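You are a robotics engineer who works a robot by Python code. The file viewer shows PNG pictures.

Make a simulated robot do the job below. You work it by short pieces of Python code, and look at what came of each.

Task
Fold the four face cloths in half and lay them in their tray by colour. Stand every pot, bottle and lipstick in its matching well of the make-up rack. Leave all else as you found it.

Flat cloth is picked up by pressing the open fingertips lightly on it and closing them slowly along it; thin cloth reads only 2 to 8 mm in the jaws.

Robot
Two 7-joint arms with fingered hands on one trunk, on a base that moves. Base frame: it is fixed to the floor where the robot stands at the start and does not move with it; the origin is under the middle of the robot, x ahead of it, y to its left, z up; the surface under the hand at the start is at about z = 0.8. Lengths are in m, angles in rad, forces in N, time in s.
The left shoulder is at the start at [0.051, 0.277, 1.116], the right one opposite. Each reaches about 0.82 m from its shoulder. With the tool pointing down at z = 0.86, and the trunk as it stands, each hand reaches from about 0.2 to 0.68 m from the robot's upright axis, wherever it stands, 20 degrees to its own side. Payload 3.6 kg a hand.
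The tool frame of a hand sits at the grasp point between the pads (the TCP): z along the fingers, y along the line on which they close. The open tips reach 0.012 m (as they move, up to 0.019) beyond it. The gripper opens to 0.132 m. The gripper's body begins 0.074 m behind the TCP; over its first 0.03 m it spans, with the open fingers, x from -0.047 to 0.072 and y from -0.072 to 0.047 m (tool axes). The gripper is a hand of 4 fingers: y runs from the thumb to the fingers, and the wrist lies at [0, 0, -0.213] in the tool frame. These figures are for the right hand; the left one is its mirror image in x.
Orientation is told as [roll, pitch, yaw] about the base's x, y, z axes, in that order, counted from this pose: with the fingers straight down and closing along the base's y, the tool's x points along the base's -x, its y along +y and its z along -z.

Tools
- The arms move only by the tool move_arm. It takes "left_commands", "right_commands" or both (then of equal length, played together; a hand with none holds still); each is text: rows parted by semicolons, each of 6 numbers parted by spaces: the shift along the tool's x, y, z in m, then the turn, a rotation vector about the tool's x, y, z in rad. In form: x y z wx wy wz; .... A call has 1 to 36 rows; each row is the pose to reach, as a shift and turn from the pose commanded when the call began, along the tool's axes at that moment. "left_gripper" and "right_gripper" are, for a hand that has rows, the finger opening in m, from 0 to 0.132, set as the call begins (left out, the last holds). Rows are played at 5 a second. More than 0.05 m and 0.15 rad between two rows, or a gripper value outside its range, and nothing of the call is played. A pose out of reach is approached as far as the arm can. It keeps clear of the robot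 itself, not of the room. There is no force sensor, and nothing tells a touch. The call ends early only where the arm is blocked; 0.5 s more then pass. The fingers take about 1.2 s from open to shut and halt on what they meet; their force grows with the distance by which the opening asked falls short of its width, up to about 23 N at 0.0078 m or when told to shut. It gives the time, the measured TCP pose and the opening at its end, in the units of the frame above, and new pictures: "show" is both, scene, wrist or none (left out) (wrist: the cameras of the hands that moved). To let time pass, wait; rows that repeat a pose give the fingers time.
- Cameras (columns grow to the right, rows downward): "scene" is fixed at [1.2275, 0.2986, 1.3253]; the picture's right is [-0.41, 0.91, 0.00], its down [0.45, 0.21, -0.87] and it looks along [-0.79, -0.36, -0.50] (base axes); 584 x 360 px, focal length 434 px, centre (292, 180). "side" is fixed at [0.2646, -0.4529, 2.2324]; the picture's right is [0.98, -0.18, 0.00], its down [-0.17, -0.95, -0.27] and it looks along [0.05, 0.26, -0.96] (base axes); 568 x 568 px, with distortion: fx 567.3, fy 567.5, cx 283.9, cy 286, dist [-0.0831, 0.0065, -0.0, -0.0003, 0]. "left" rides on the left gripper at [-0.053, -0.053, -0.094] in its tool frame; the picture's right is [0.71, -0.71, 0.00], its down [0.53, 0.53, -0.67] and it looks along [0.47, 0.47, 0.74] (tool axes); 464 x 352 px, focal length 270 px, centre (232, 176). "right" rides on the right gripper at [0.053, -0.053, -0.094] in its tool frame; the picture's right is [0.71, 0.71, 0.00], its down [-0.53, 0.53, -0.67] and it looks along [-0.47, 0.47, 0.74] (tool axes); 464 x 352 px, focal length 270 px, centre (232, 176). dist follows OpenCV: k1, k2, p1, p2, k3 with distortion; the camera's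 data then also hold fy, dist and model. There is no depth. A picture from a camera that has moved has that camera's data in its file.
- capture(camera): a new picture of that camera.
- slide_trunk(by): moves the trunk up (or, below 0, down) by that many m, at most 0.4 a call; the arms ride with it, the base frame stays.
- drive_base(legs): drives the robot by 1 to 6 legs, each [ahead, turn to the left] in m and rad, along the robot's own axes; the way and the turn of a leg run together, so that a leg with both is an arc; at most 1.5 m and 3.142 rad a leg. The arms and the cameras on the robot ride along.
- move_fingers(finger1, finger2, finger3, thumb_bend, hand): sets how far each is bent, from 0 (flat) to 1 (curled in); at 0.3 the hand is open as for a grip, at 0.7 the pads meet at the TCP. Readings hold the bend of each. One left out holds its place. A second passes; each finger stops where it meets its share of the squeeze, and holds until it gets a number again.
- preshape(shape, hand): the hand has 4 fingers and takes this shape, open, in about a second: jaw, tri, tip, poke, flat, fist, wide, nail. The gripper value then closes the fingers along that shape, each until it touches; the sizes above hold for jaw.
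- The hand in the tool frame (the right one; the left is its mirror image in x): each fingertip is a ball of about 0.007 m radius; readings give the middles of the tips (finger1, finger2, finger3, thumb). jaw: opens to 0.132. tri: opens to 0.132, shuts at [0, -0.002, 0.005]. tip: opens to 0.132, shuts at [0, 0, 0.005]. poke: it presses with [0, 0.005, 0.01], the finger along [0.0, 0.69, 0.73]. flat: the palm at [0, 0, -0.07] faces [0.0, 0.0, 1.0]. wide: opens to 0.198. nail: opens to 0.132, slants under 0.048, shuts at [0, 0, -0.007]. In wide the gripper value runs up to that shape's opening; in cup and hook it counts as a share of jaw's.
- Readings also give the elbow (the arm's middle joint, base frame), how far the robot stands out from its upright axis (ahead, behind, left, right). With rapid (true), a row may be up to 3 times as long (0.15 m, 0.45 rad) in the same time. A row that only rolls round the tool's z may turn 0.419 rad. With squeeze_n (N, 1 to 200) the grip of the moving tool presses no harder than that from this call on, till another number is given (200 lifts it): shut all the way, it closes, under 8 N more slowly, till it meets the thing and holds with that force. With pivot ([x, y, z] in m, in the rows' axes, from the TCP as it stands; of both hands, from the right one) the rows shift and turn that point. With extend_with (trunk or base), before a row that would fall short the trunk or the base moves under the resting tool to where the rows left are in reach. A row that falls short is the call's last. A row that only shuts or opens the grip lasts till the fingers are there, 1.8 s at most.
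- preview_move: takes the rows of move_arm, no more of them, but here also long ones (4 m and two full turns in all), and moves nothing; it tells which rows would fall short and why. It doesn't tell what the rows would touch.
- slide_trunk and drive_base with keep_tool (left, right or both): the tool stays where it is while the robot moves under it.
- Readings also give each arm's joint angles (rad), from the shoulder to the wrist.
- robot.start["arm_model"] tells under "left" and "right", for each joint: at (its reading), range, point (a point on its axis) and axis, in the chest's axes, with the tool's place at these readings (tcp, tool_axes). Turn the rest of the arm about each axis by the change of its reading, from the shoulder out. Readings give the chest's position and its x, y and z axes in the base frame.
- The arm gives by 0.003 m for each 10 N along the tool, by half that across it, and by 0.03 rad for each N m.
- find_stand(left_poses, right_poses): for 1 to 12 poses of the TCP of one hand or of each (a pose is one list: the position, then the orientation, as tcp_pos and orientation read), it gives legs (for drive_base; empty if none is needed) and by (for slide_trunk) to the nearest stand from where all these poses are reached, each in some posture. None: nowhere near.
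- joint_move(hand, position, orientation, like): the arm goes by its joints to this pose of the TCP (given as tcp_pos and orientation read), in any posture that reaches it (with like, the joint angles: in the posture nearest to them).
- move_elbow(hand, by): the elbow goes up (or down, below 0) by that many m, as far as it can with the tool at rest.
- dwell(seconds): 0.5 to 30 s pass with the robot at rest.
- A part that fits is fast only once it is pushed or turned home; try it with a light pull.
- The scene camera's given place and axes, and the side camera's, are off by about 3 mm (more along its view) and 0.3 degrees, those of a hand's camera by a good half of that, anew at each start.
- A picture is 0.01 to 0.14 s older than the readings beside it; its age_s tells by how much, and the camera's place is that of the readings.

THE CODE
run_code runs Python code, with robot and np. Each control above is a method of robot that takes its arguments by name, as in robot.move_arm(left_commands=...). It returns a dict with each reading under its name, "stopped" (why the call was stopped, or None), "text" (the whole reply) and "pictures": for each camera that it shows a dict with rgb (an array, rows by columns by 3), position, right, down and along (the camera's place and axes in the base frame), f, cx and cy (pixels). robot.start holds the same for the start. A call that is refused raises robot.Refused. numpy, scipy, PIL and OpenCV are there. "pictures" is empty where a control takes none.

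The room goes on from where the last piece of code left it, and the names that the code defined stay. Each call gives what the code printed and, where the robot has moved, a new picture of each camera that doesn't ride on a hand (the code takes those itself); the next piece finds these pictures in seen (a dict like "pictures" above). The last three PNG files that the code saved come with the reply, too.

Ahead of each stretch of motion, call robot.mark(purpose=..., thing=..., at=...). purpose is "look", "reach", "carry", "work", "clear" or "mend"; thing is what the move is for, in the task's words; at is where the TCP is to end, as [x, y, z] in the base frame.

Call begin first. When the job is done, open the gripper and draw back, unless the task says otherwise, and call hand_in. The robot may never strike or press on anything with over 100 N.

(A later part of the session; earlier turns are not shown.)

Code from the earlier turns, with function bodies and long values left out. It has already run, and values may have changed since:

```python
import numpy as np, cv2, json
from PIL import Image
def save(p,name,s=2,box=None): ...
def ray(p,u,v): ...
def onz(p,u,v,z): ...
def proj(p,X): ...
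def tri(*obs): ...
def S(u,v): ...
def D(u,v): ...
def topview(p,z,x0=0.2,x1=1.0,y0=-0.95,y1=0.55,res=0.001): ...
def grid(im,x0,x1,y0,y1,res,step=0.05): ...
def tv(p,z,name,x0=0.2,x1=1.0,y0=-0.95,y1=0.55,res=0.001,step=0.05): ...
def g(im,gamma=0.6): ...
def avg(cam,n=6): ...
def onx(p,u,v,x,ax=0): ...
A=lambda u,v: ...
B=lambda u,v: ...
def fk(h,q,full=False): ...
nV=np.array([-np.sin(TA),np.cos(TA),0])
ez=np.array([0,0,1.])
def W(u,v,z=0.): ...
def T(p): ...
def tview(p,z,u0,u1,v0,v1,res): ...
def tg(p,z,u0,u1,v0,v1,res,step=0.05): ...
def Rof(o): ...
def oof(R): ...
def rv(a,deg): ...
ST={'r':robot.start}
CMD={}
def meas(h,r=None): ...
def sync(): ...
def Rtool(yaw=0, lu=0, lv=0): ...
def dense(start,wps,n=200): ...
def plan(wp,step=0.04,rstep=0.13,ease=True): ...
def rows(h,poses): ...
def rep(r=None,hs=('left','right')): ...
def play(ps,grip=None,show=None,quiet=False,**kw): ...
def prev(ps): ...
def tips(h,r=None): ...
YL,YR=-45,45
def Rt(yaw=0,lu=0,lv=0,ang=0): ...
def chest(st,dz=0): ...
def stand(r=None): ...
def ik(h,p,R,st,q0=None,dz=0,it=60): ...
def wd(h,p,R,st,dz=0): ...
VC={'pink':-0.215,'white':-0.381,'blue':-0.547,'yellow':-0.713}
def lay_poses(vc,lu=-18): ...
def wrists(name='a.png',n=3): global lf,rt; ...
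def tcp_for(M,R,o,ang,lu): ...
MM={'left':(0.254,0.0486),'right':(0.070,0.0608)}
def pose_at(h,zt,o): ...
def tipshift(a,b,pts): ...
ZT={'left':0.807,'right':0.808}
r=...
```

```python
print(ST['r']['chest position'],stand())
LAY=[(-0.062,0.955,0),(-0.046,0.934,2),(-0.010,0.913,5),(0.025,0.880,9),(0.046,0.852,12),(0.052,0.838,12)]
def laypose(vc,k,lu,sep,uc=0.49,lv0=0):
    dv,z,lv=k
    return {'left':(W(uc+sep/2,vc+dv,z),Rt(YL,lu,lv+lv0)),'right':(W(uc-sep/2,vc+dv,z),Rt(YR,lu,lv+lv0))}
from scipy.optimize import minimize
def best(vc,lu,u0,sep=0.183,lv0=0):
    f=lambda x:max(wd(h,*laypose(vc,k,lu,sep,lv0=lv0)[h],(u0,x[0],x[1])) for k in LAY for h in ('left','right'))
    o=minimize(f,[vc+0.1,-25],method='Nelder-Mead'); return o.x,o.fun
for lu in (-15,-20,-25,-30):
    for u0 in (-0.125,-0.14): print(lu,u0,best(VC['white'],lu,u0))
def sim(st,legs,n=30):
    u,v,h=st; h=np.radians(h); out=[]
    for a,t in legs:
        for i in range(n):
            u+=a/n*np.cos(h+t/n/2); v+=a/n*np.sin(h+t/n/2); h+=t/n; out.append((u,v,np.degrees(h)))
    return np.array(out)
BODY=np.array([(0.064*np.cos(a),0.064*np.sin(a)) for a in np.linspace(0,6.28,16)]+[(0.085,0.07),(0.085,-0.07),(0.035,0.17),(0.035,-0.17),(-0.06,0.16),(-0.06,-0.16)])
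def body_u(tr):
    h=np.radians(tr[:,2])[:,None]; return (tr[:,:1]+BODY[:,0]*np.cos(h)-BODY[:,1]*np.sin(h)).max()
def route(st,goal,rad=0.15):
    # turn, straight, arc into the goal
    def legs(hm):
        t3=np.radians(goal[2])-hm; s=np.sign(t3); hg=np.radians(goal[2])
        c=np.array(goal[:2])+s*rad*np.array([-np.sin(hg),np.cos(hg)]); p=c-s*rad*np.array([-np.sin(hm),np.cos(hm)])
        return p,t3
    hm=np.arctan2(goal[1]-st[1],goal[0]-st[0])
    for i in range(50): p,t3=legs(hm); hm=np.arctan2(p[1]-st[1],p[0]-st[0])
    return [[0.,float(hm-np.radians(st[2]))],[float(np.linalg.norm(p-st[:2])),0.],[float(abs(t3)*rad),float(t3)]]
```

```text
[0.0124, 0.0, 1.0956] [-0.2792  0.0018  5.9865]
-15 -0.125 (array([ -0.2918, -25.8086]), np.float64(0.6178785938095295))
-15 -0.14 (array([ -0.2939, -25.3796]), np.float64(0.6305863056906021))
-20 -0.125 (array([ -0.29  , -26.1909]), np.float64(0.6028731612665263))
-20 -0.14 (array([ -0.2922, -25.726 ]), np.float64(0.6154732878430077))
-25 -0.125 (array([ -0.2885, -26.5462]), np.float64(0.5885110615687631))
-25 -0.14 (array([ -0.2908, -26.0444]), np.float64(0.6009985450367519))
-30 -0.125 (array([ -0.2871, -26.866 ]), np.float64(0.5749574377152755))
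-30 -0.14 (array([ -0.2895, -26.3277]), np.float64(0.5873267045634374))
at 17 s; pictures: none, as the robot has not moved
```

```python
goal=(-0.13,-0.289,-26.5)
legs=route(stand(),goal,0.15); tr=sim(stand(),legs); print(legs,tr[-1],body_u(tr))
def carry_from(goal,poses,st=None):
    # poses wanted at the goal stand, expressed at the present stand
    st=stand() if st is None else st
    Rz=rv(ez,st[2]-goal[2]); a=W(goal[0],goal[1],0.); b=W(st[0],st[1],0.)
    return {h:(b+Rz@(p-a),Rz@R) for h,(p,R) in poses.items()}
sep=0.183
want=laypose(VC['white'],(-0.02,1.04,0),-27,sep,uc=0.44)
cp=carry_from(goal,want)
print({h:T(p) for h,(p,R) in cp.items()})
def pair_plan(keys,step=0.03,rstep=0.1):
    # keys: list of dict hand->(p,R); keeps the hands' distance constant between keys
    ps=plan({h:[k[h] for k in keys] for h in ('left','right')},step,rstep)
    d0=np.linalg.norm(CMD['left'][0]-CMD['right'][0]); d1=np.linalg.norm(keys[-1]['left'][0]-keys[-1]['right'][0]); n=len(ps['left'])
    for i in range(n):
        a,b=ps['left'][i][0],ps['right'][i][0]; m=(a+b)/2; e=(a-b)/np.linalg.norm(a-b); d=d0+(d1-d0)*(i+1)/n
        ps['left'][i]=(m+e*d/2,ps['left'][i][1]); ps['right'][i]=(m-e*d/2,ps['right'][i][1])
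    return ps
sync(); print(np.linalg.norm(CMD['left'][0]-CMD['right'][0]))
ps=pair_plan([cp]); print(len(ps['left'])); prev(ps);
```

```text
[[0.0, -1.3283754086194424], [0.22069579075781767, 0.0], [0.11420690842159024, 0.7613793894772684]] [ -0.13   -0.289 -26.5  ] -0.022694742687545243
{'left': array([0.339 , 0.2626, 1.04  ]), 'right': array([0.1846, 0.1643, 1.04  ])}
0.18295401061468966
9
every row is in reach
left fingertips at the last pose, as now bent (base frame): [[0.65, 0.197, 1.042], [0.645, 0.202, 1.042], [0.639, 0.202, 1.037], [0.643, 0.193, 1.038]]
right fingertips at the last pose, as now bent (base frame): [[0.478, 0.109, 1.034], [0.471, 0.122, 1.034], [0.481, 0.125, 1.041], [0.48, 0.117, 1.041]]
at 18 s; pictures: scene, side
```

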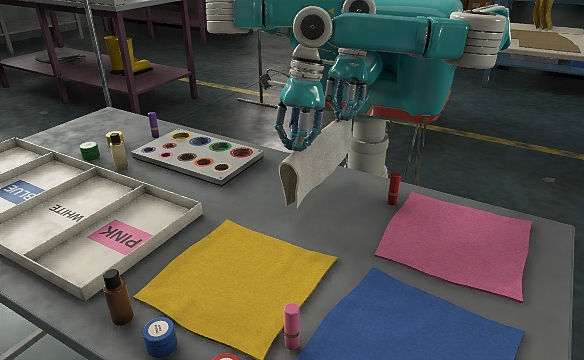

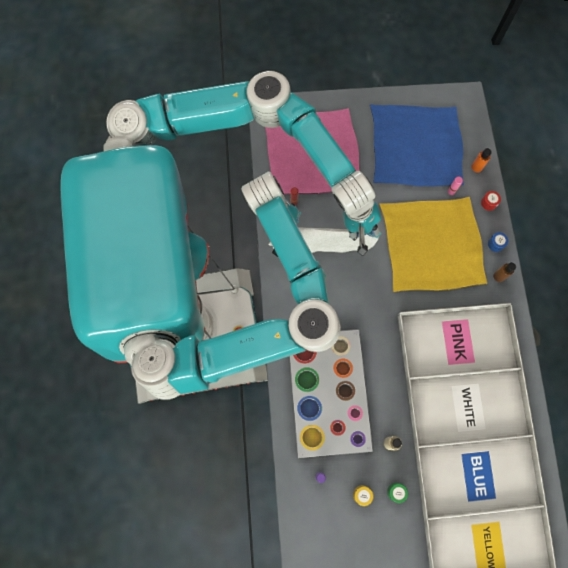

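```python
robot.mark(purpose='carry',thing='white face cloth',at=W(0.58,VC['white']+0.05,0.846).tolist())
r=play(ps)
def drive(legs,**kw):
    r=robot.drive_base(legs=legs,**kw); ST['r']=r; sync(); print('stand',stand(),'stopped',r['stopped'],'t',r['time_s'],'chest',r['chest position']); 
    if r['stopped']: print(r['text'])
    return r
r=drive(legs); rep()
wrists(n=1)
```

```text
left uvz [0.3403 0.2635 1.0414] err mm [1.3264 0.9016 1.4   ] rot 0.004 open 0.0 q [ 1.75  0.71 -1.3   1.18 -1.83  1.57 -1.07] elb [0.03 0.38 1.19]
right uvz [0.1857 0.1643 1.0401] err mm [ 1.0829 -0.0553  0.1   ] rot 0.005 open 0.0132 q [ 1.87  0.26 -1.17  1.38  1.36 -1.46 -1.31] elb [ 0.09 -0.17  1.19]
t 20.9 stopped None
stand [ -0.136   -0.2928 -26.5575] stopped None t 28.2 chest [0.1264, -0.3064, 1.0961]
left uvz [ 0.5296 -0.3993  1.0413] err mm [0. 0. 0.] rot 0.000 open 0.0 q [ 1.75  0.71 -1.3   1.18 -1.83  1.57 -1.07] elb [ 0.33 -0.13  1.19]
right uvz [ 0.3452 -0.3975  1.0406] err mm [0. 0. 0.] rot 0.000 open 0.0126 q [ 1.87  0.26 -1.17  1.38  1.36 -1.46 -1.31] elb [ 0.08 -0.63  1.19]
t 28.2 stopped None
at 29 s; pictures: scene, side, a.png
```

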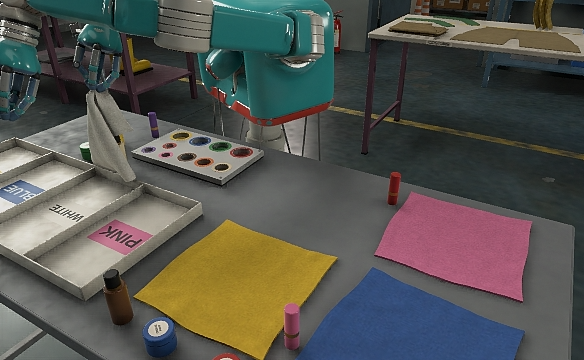

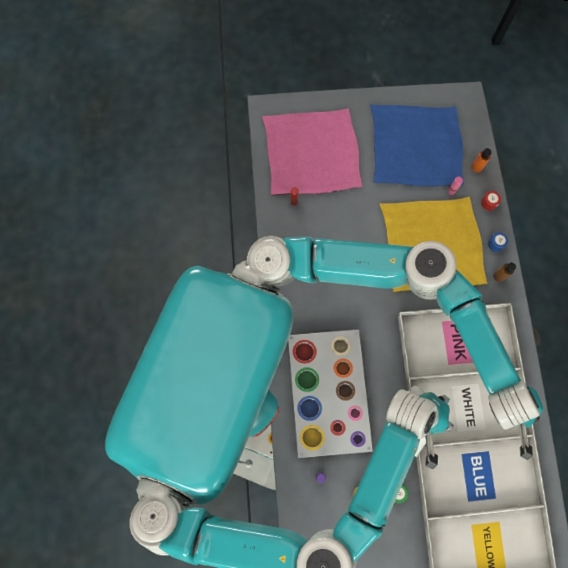

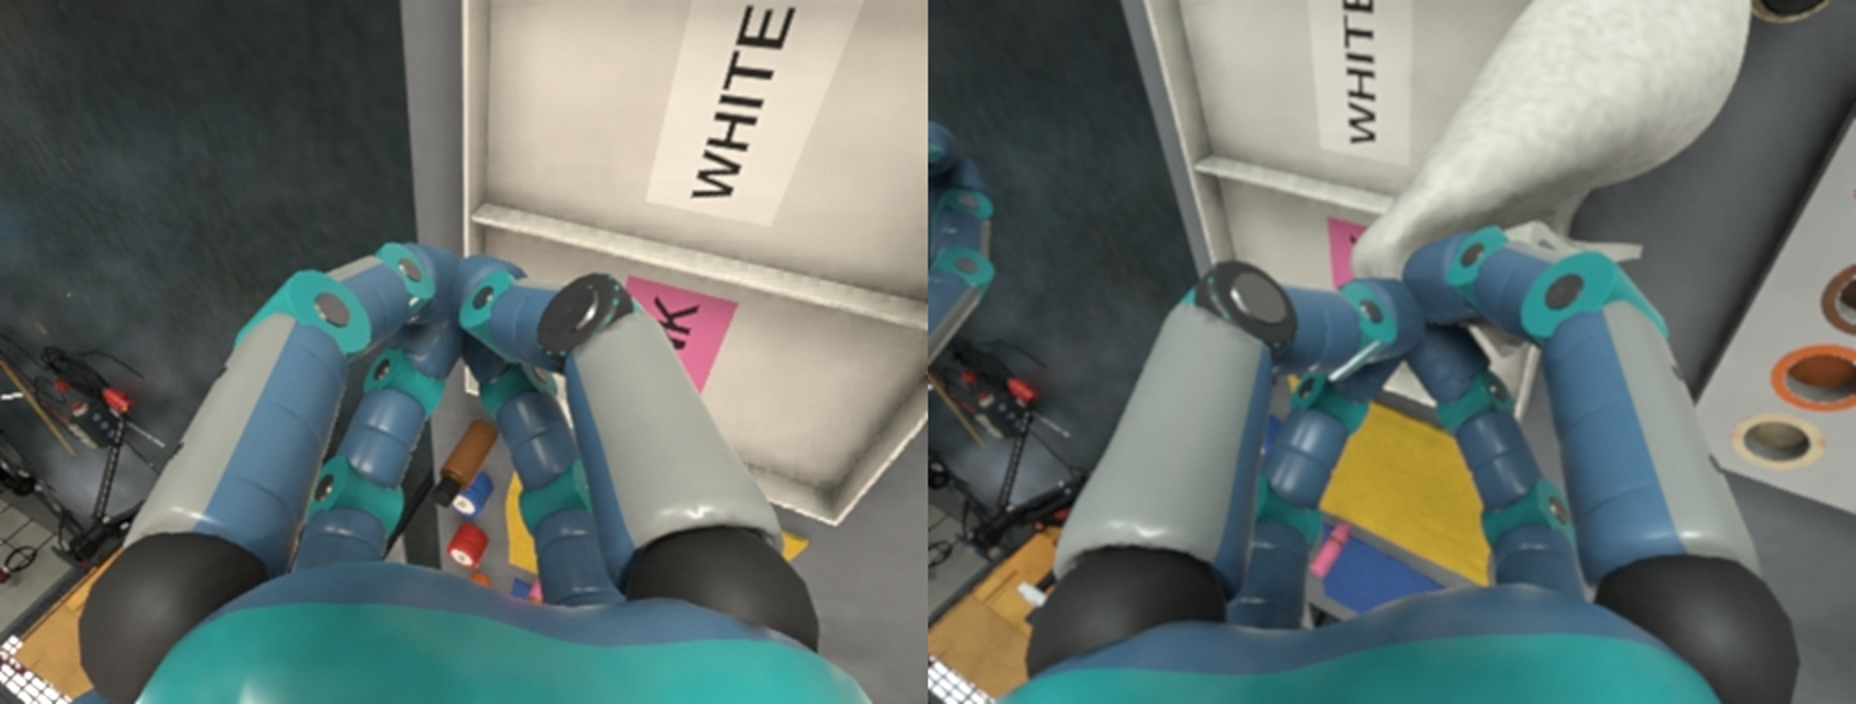

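```python
sc=avg('scene'); sd=avg('side')
save(g(sc['rgb'],0.8),'a.png',7,(0,50,260,230))
save(sd,'b.png',6,(290,310,560,540))
save(avg('right'),'c.png',3)
r=ST['r']; print(tips('right'),tips('left'))
```

```text
[[ 0.34   -0.4056  1.0329]
 [ 0.3404 -0.3909  1.0345]
 [ 0.3505 -0.3921  1.0425]
 [ 0.3461 -0.3983  1.042 ]] [[ 0.5358 -0.4036  1.0379]
 [ 0.5349 -0.3966  1.0371]
 [ 0.5281 -0.3951  1.0339]
 [ 0.5282 -0.4019  1.0361]]
at 30 s; pictures: a.png, b.png, c.png
```

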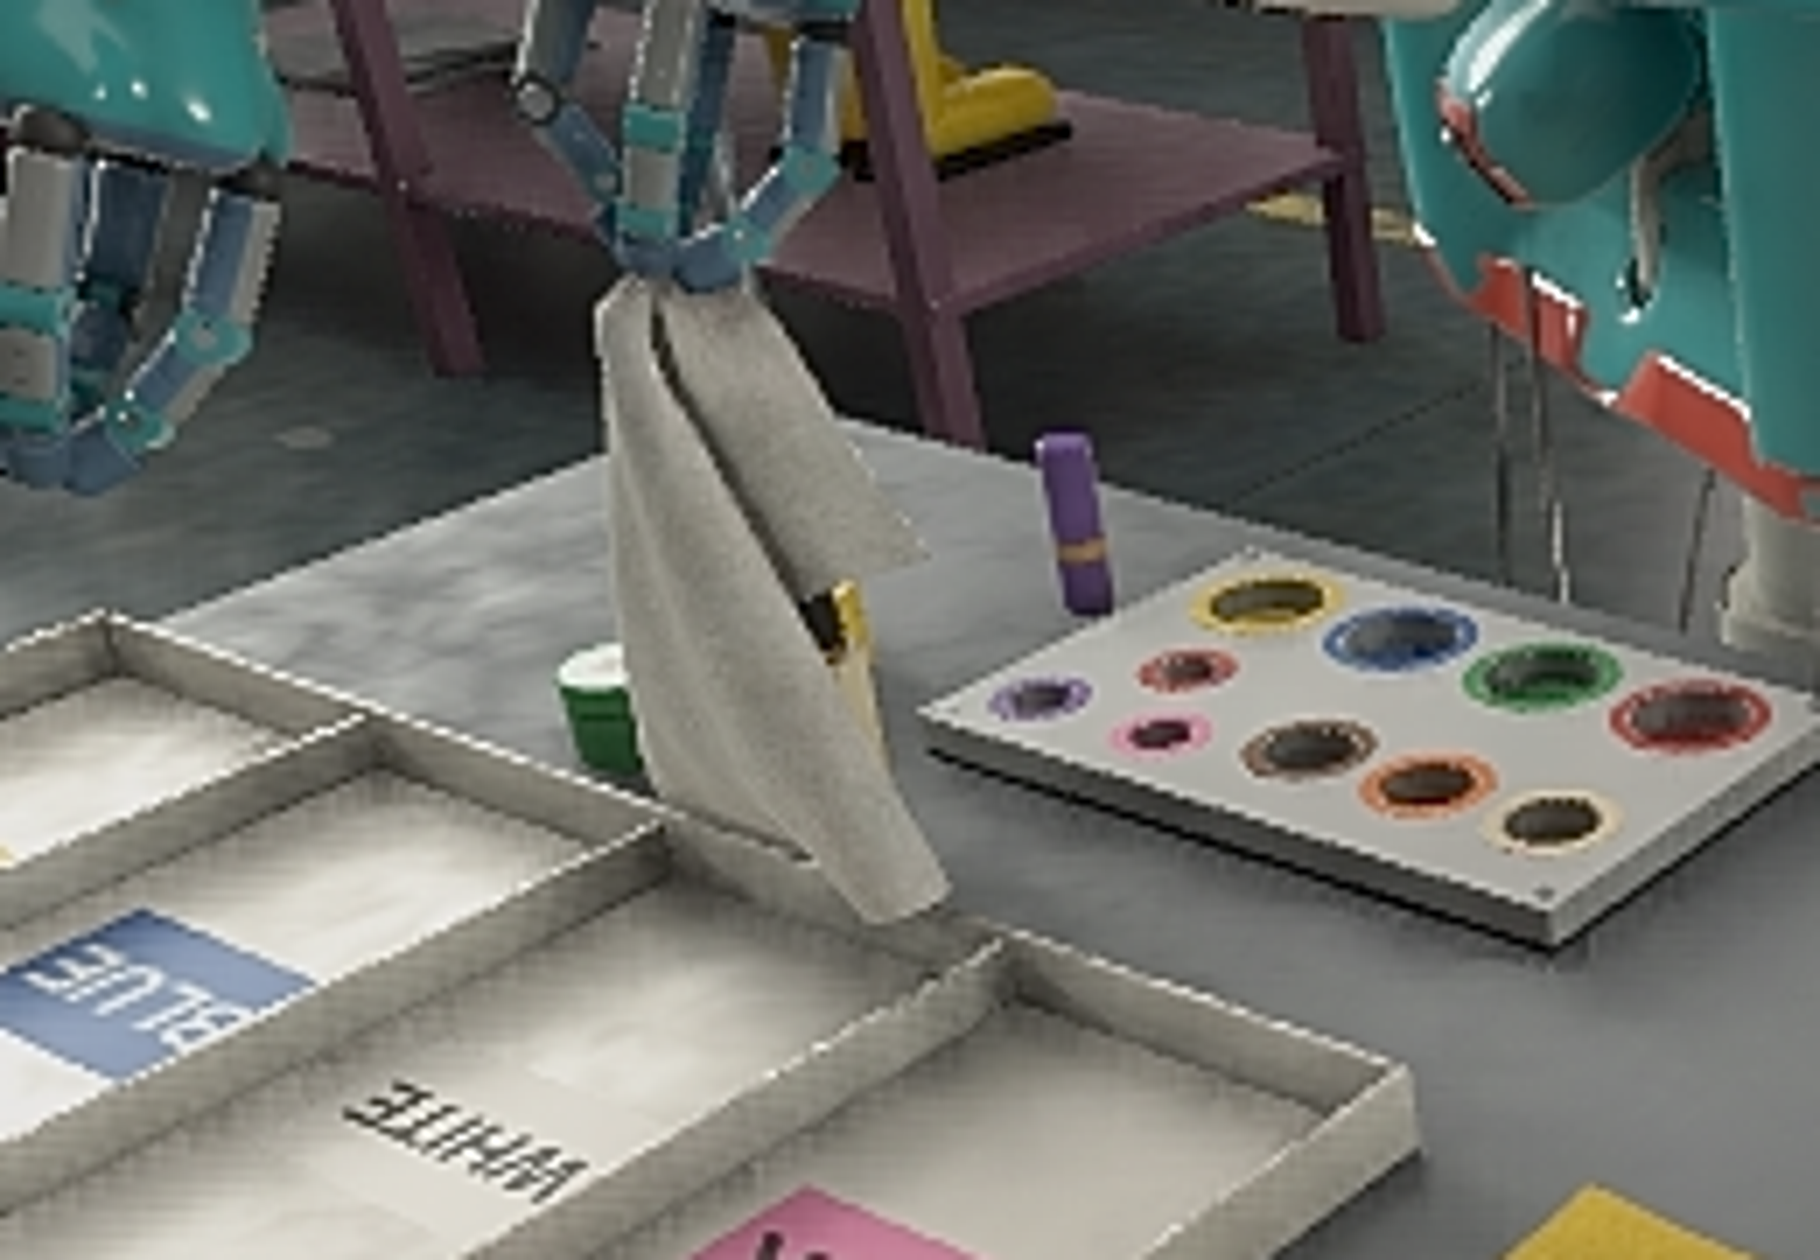

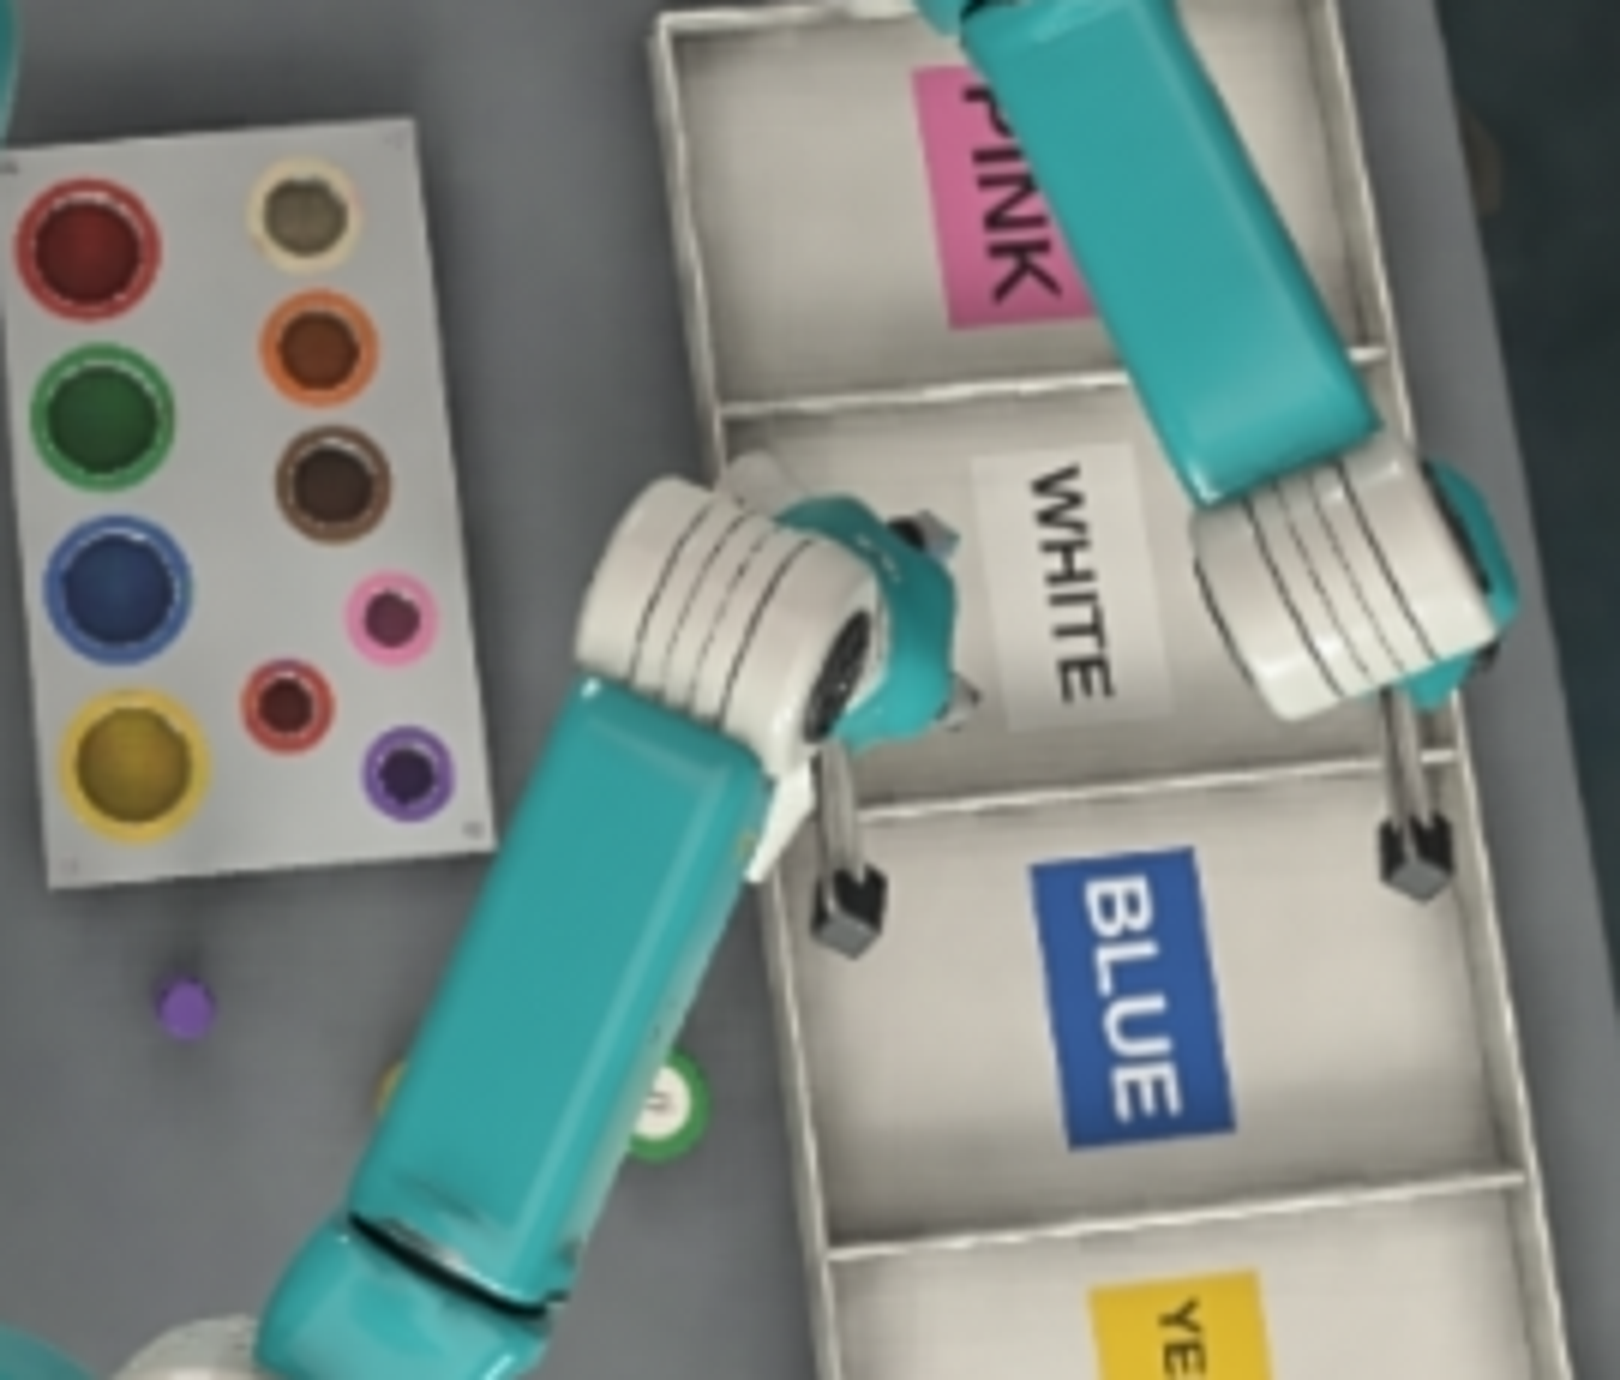

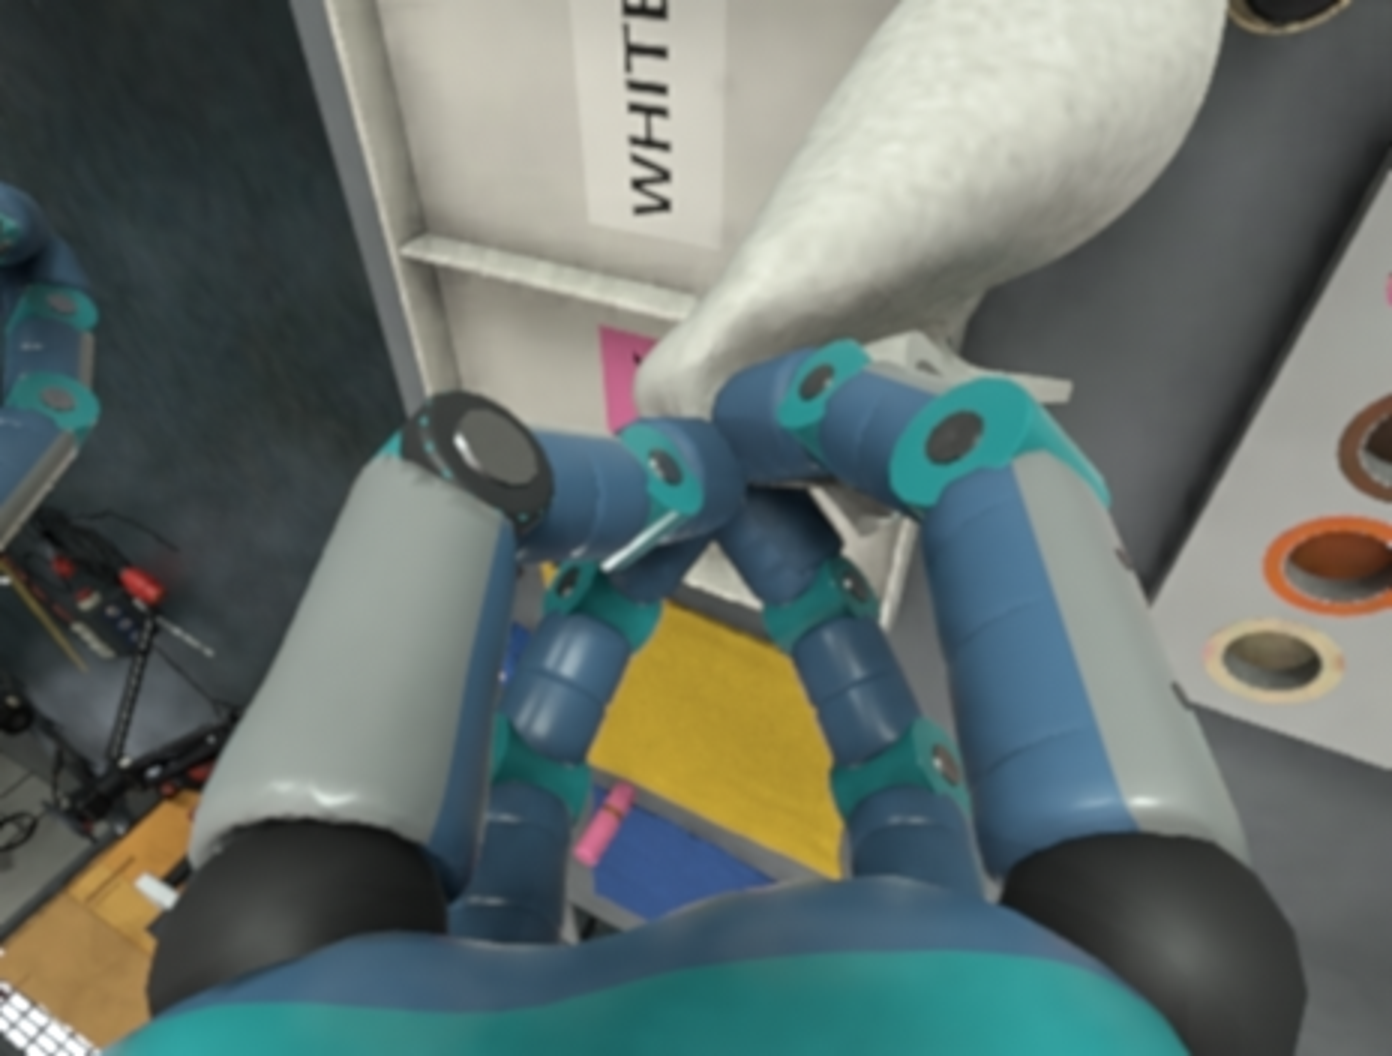

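```python
sync()
robot.mark(purpose='mend',thing='white face cloth',at=W(0.2,0.03,1.11).tolist())
wp={'right':[(CMD['right'][0]+ez*0.07+nV*0.03,CMD['right'][1])],'left':[(W(0.47,-0.20,1.06),Rt(YL+25,-15,5))]}
ps=plan(wp); prev(ps)
r=play(ps,grip={'left':0.10})
assert r['right_opening']>0.005
r=drive([[0.0,float(np.radians(52))]]); rep()
sc=avg('scene',2); save(g(sc['rgb'],0.8),'a.png',5,(160,0,460,260))
```

```text
every row is in reach
left fingertips at the last pose, as now bent (base frame): [[0.735, -0.276, 1.056], [0.731, -0.27, 1.054], [0.725, -0.271, 1.052], [0.728, -0.277, 1.055]]
right fingertips at the last pose, as now bent (base frame): [[0.582, -0.435, 1.104], [0.584, -0.421, 1.104], [0.593, -0.424, 1.112], [0.589, -0.43, 1.112]]
right uvz [ 0.3473 -0.3681  1.111 ] err mm [ 2.095  -0.6468  0.4   ] rot 0.002 open 0.0126 q [ 2.01  0.19 -1.08  1.19  1.44 -1.55 -1.38] elb [ 0.08 -0.59  1.23]
left uvz [ 0.4692 -0.1984  1.0583] err mm [-0.7886  1.63   -1.7   ] rot 0.009 open 0.0971 q [ 1.56  1.38 -1.09  1.78 -1.49  1.63 -0.67] elb [0.3  0.08 1.19]
t 32.3 stopped None
stand [-0.1213 -0.3274 25.2952] stopped None t 35.8 chest [0.1416, -0.3381, 1.0961]
left uvz [0.1846 0.2041 1.0591] err mm [0. 0. 0.] rot 0.000 open 0.0972 q [ 1.56  1.38 -1.09  1.77 -1.49  1.63 -0.68] elb [-0.14  0.24  1.19]
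right uvz [0.2422 0.0025 1.1105] err mm [0. 0. 0.] rot 0.000 open 0.0122 q [ 2.01  0.18 -1.08  1.18  1.44 -1.55 -1.38] elb [ 0.25 -0.34  1.23]
t 35.8 stopped None
at 36 s; pictures: scene, side, a.png
```

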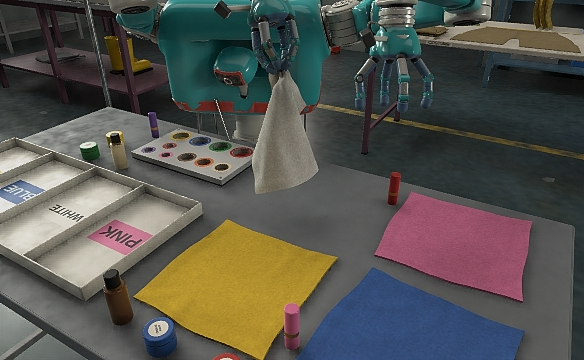

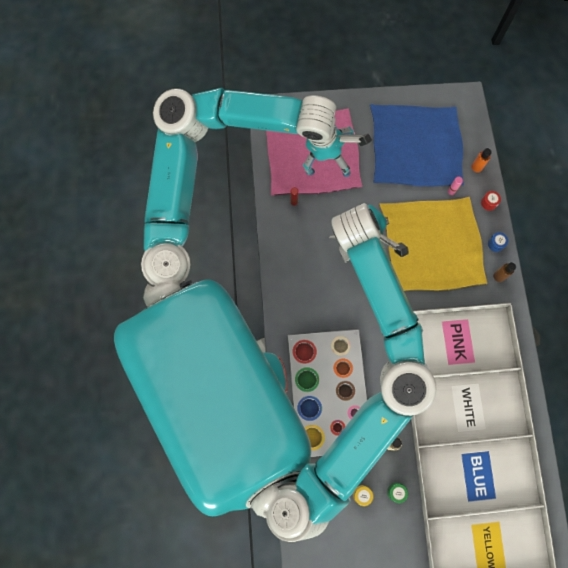

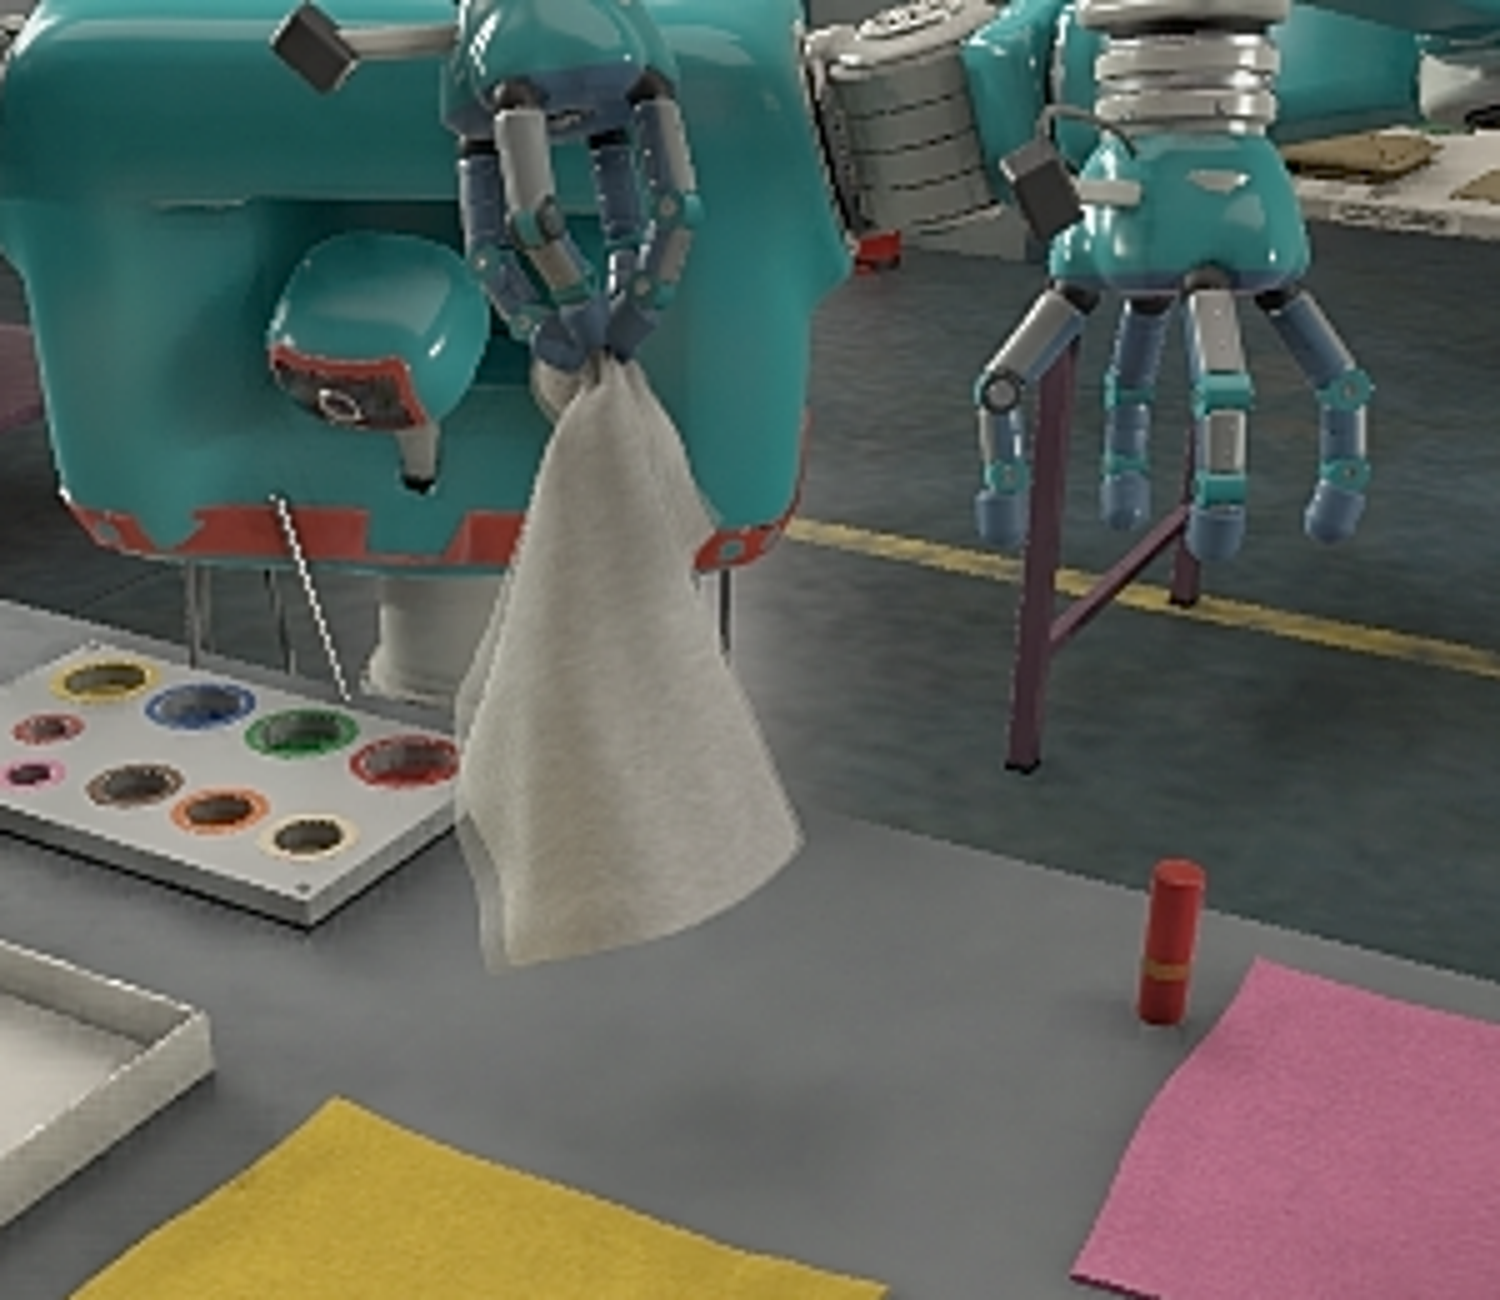

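```python
sync()
A85=85
wp={'right':[(W(0.195,0.10,1.085),Rt(YR,-33,0,A85-5)),(W(0.19,0.07,1.035),Rt(YR,-32,0,A85)),(W(0.183,0.0,0.97),Rt(YR,-27,0,A85)),(W(0.175,-0.095,0.885),Rt(YR,-22,0,A85))]}
ps=plan(wp,step=0.03); print(len(ps['right'])); prev(ps)
for p,R in ps['right'][:6]: print(np.linalg.norm(p-CMD['left'][0]).round(3),end=' ')
```

```text
15
right hand would fall short: row 2, 3, 4, 5, 6, 7 (row 2: the arm would meet the robot's body; short by 0.029 m and 0.087 rad; another posture of the arm reaches the last pose; with extend_with the robot looks for a place from which the rows are in reach)
right fingertips at the last pose, as now bent (base frame): [[0.451, -0.146, 0.878], [0.436, -0.143, 0.879], [0.44, -0.133, 0.886], [0.446, -0.138, 0.886]]
0.2 0.171 0.141 0.117 0.107 0.118
at 40 s; pictures: scene, side
```

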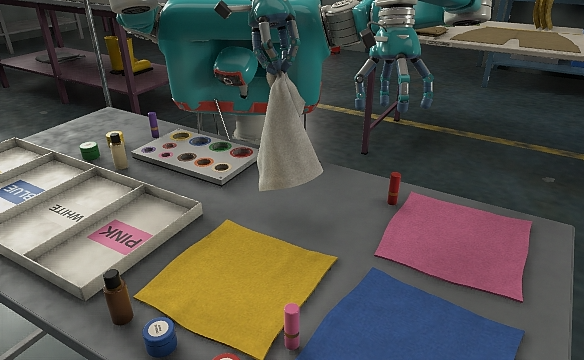

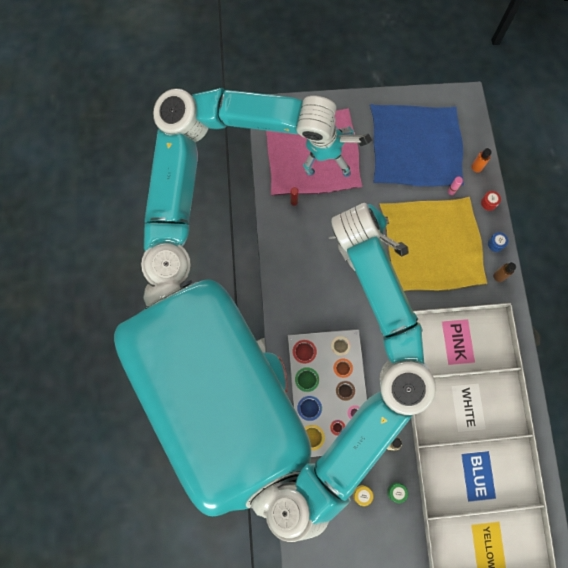

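```python
for (u1,v1,A) in [(0.21,0.08,80),(0.23,0.07,75),(0.24,0.05,70),(0.25,0.03,70)]:
    d=np.array([np.cos(np.radians(A)),np.sin(np.radians(A))]); s=np.array([u1,v1])
    P=lambda k,z:W(*(s-k*d),z)
    wp={'right':[(P(0,1.085),Rt(YR,-32,0,A-5)),(P(0.025,1.04),Rt(YR,-31,0,A)),(P(0.09,0.97),Rt(YR,-27,0,A)),(P(0.18,0.885),Rt(YR,-22,0,A))],
        'left':[(W(0.21,0.27,1.06),CMD['left'][1]),(W(0.22,0.26,1.04),Rt(YL,-8,0,A)),(W(0.22,0.2,1.0),Rt(YL,-8,0,A)),(W(0.22,0.14,0.97),Rt(YL,-8,0,A))]}
    ps=plan(wp,step=0.03); print(u1,v1,A,len(ps['right'])); t=robot.preview_move(**{h+'_commands':rows(h,p) for h,p in ps.items()})['text']; print(t.split('\n')[0][:300])
    if t.startswith('every'): break
```

```text
0.21 0.08 80 14
right hand would fall short: row 2, 3, 4, 5 (row 2: the arm would meet the robot's body; short by 0.027 m and 0.087 rad; another posture of the arm reaches the last pose; with extend_with the robot looks for a place from which the rows are in reach)
0.23 0.07 75 14
right hand would fall short: row 2, 3, 4 (row 2: the arm would meet the robot's body; short by 0.024 m and 0.087 rad; another posture of the arm reaches the last pose; with extend_with the robot looks for a place from which the rows are in reach)
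0.24 0.05 70 13
right hand would fall short: row 2 (row 2: the arm would meet the robot's body; short by 0.009 m and 0.035 rad; another posture of the arm reaches the last pose; with extend_with the robot looks for a place from which the rows are in reach)
0.25 0.03 70 13
every row is in reach
at 43 s; pictures: scene, side
```

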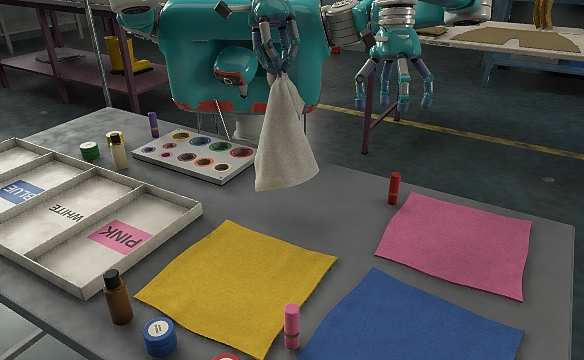

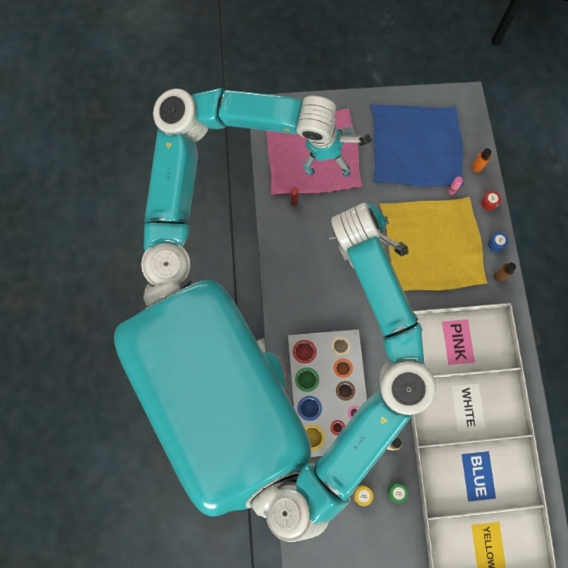

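```python
A=66; d=np.array([np.cos(np.radians(A)),np.sin(np.radians(A))]); s=np.array([0.245,0.03])
P=lambda k,z:W(*(s-k*d),z)
wp={'right':[(P(0,1.085),Rt(YR,-32,0,A-3)),(P(0.025,1.04),Rt(YR,-31,0,A)),(P(0.09,0.97),Rt(YR,-27,0,A)),(P(0.18,0.885),Rt(YR,-22,0,A))],
    'left':[(W(0.20,0.23,1.06),CMD['left'][1]),(W(0.22,0.22,1.04),Rt(YL,-8,0,A)),(W(0.23,0.16,1.0),Rt(YL,-8,0,A)),(W(0.24,0.08,0.96),Rt(YL,-8,0,A))]}
ps=plan(wp,step=0.03)
t=prev(ps)['text']; assert t.startswith('every')
r=play(ps)
sc=avg('scene',2); save(g(sc['rgb'],0.8),'b.png',6,(190,90,430,270))
sd=avg('side',2); Image.fromarray(tg(sd,0.805,0,0.45,-0.25,0.3,0.0005)).save('c.png')
wrists(n=1)
```

```text
every row is in reach
left fingertips at the last pose, as now bent (base frame): [[0.58, 0.043, 0.96], [0.511, 0.083, 0.96], [0.472, 0.014, 0.949], [0.542, -0.026, 0.949]]
right fingertips at the last pose, as now bent (base frame): [[0.441, -0.187, 0.878], [0.428, -0.179, 0.879], [0.435, -0.171, 0.886], [0.439, -0.178, 0.886]]
right uvz [ 0.1711 -0.135   0.8839] err mm [-0.6475 -0.5227 -1.1   ] rot 0.009 open 0.0121 q [ 1.56  0.4  -1.35  2.05  1.13 -1.4  -1.06] elb [ 0.33 -0.42  1.1 ]
left uvz [0.2391 0.0789 0.9596] err mm [-0.8695 -1.0504 -0.4   ] rot 0.004 open 0.0972 q [ 1.53  0.96 -1.2   1.74 -1.58  1.66 -0.55] elb [-0.02  0.2   1.15]
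t 45.8 stopped None
at 46 s; pictures: scene, side, b.png, c.png, a.png
```

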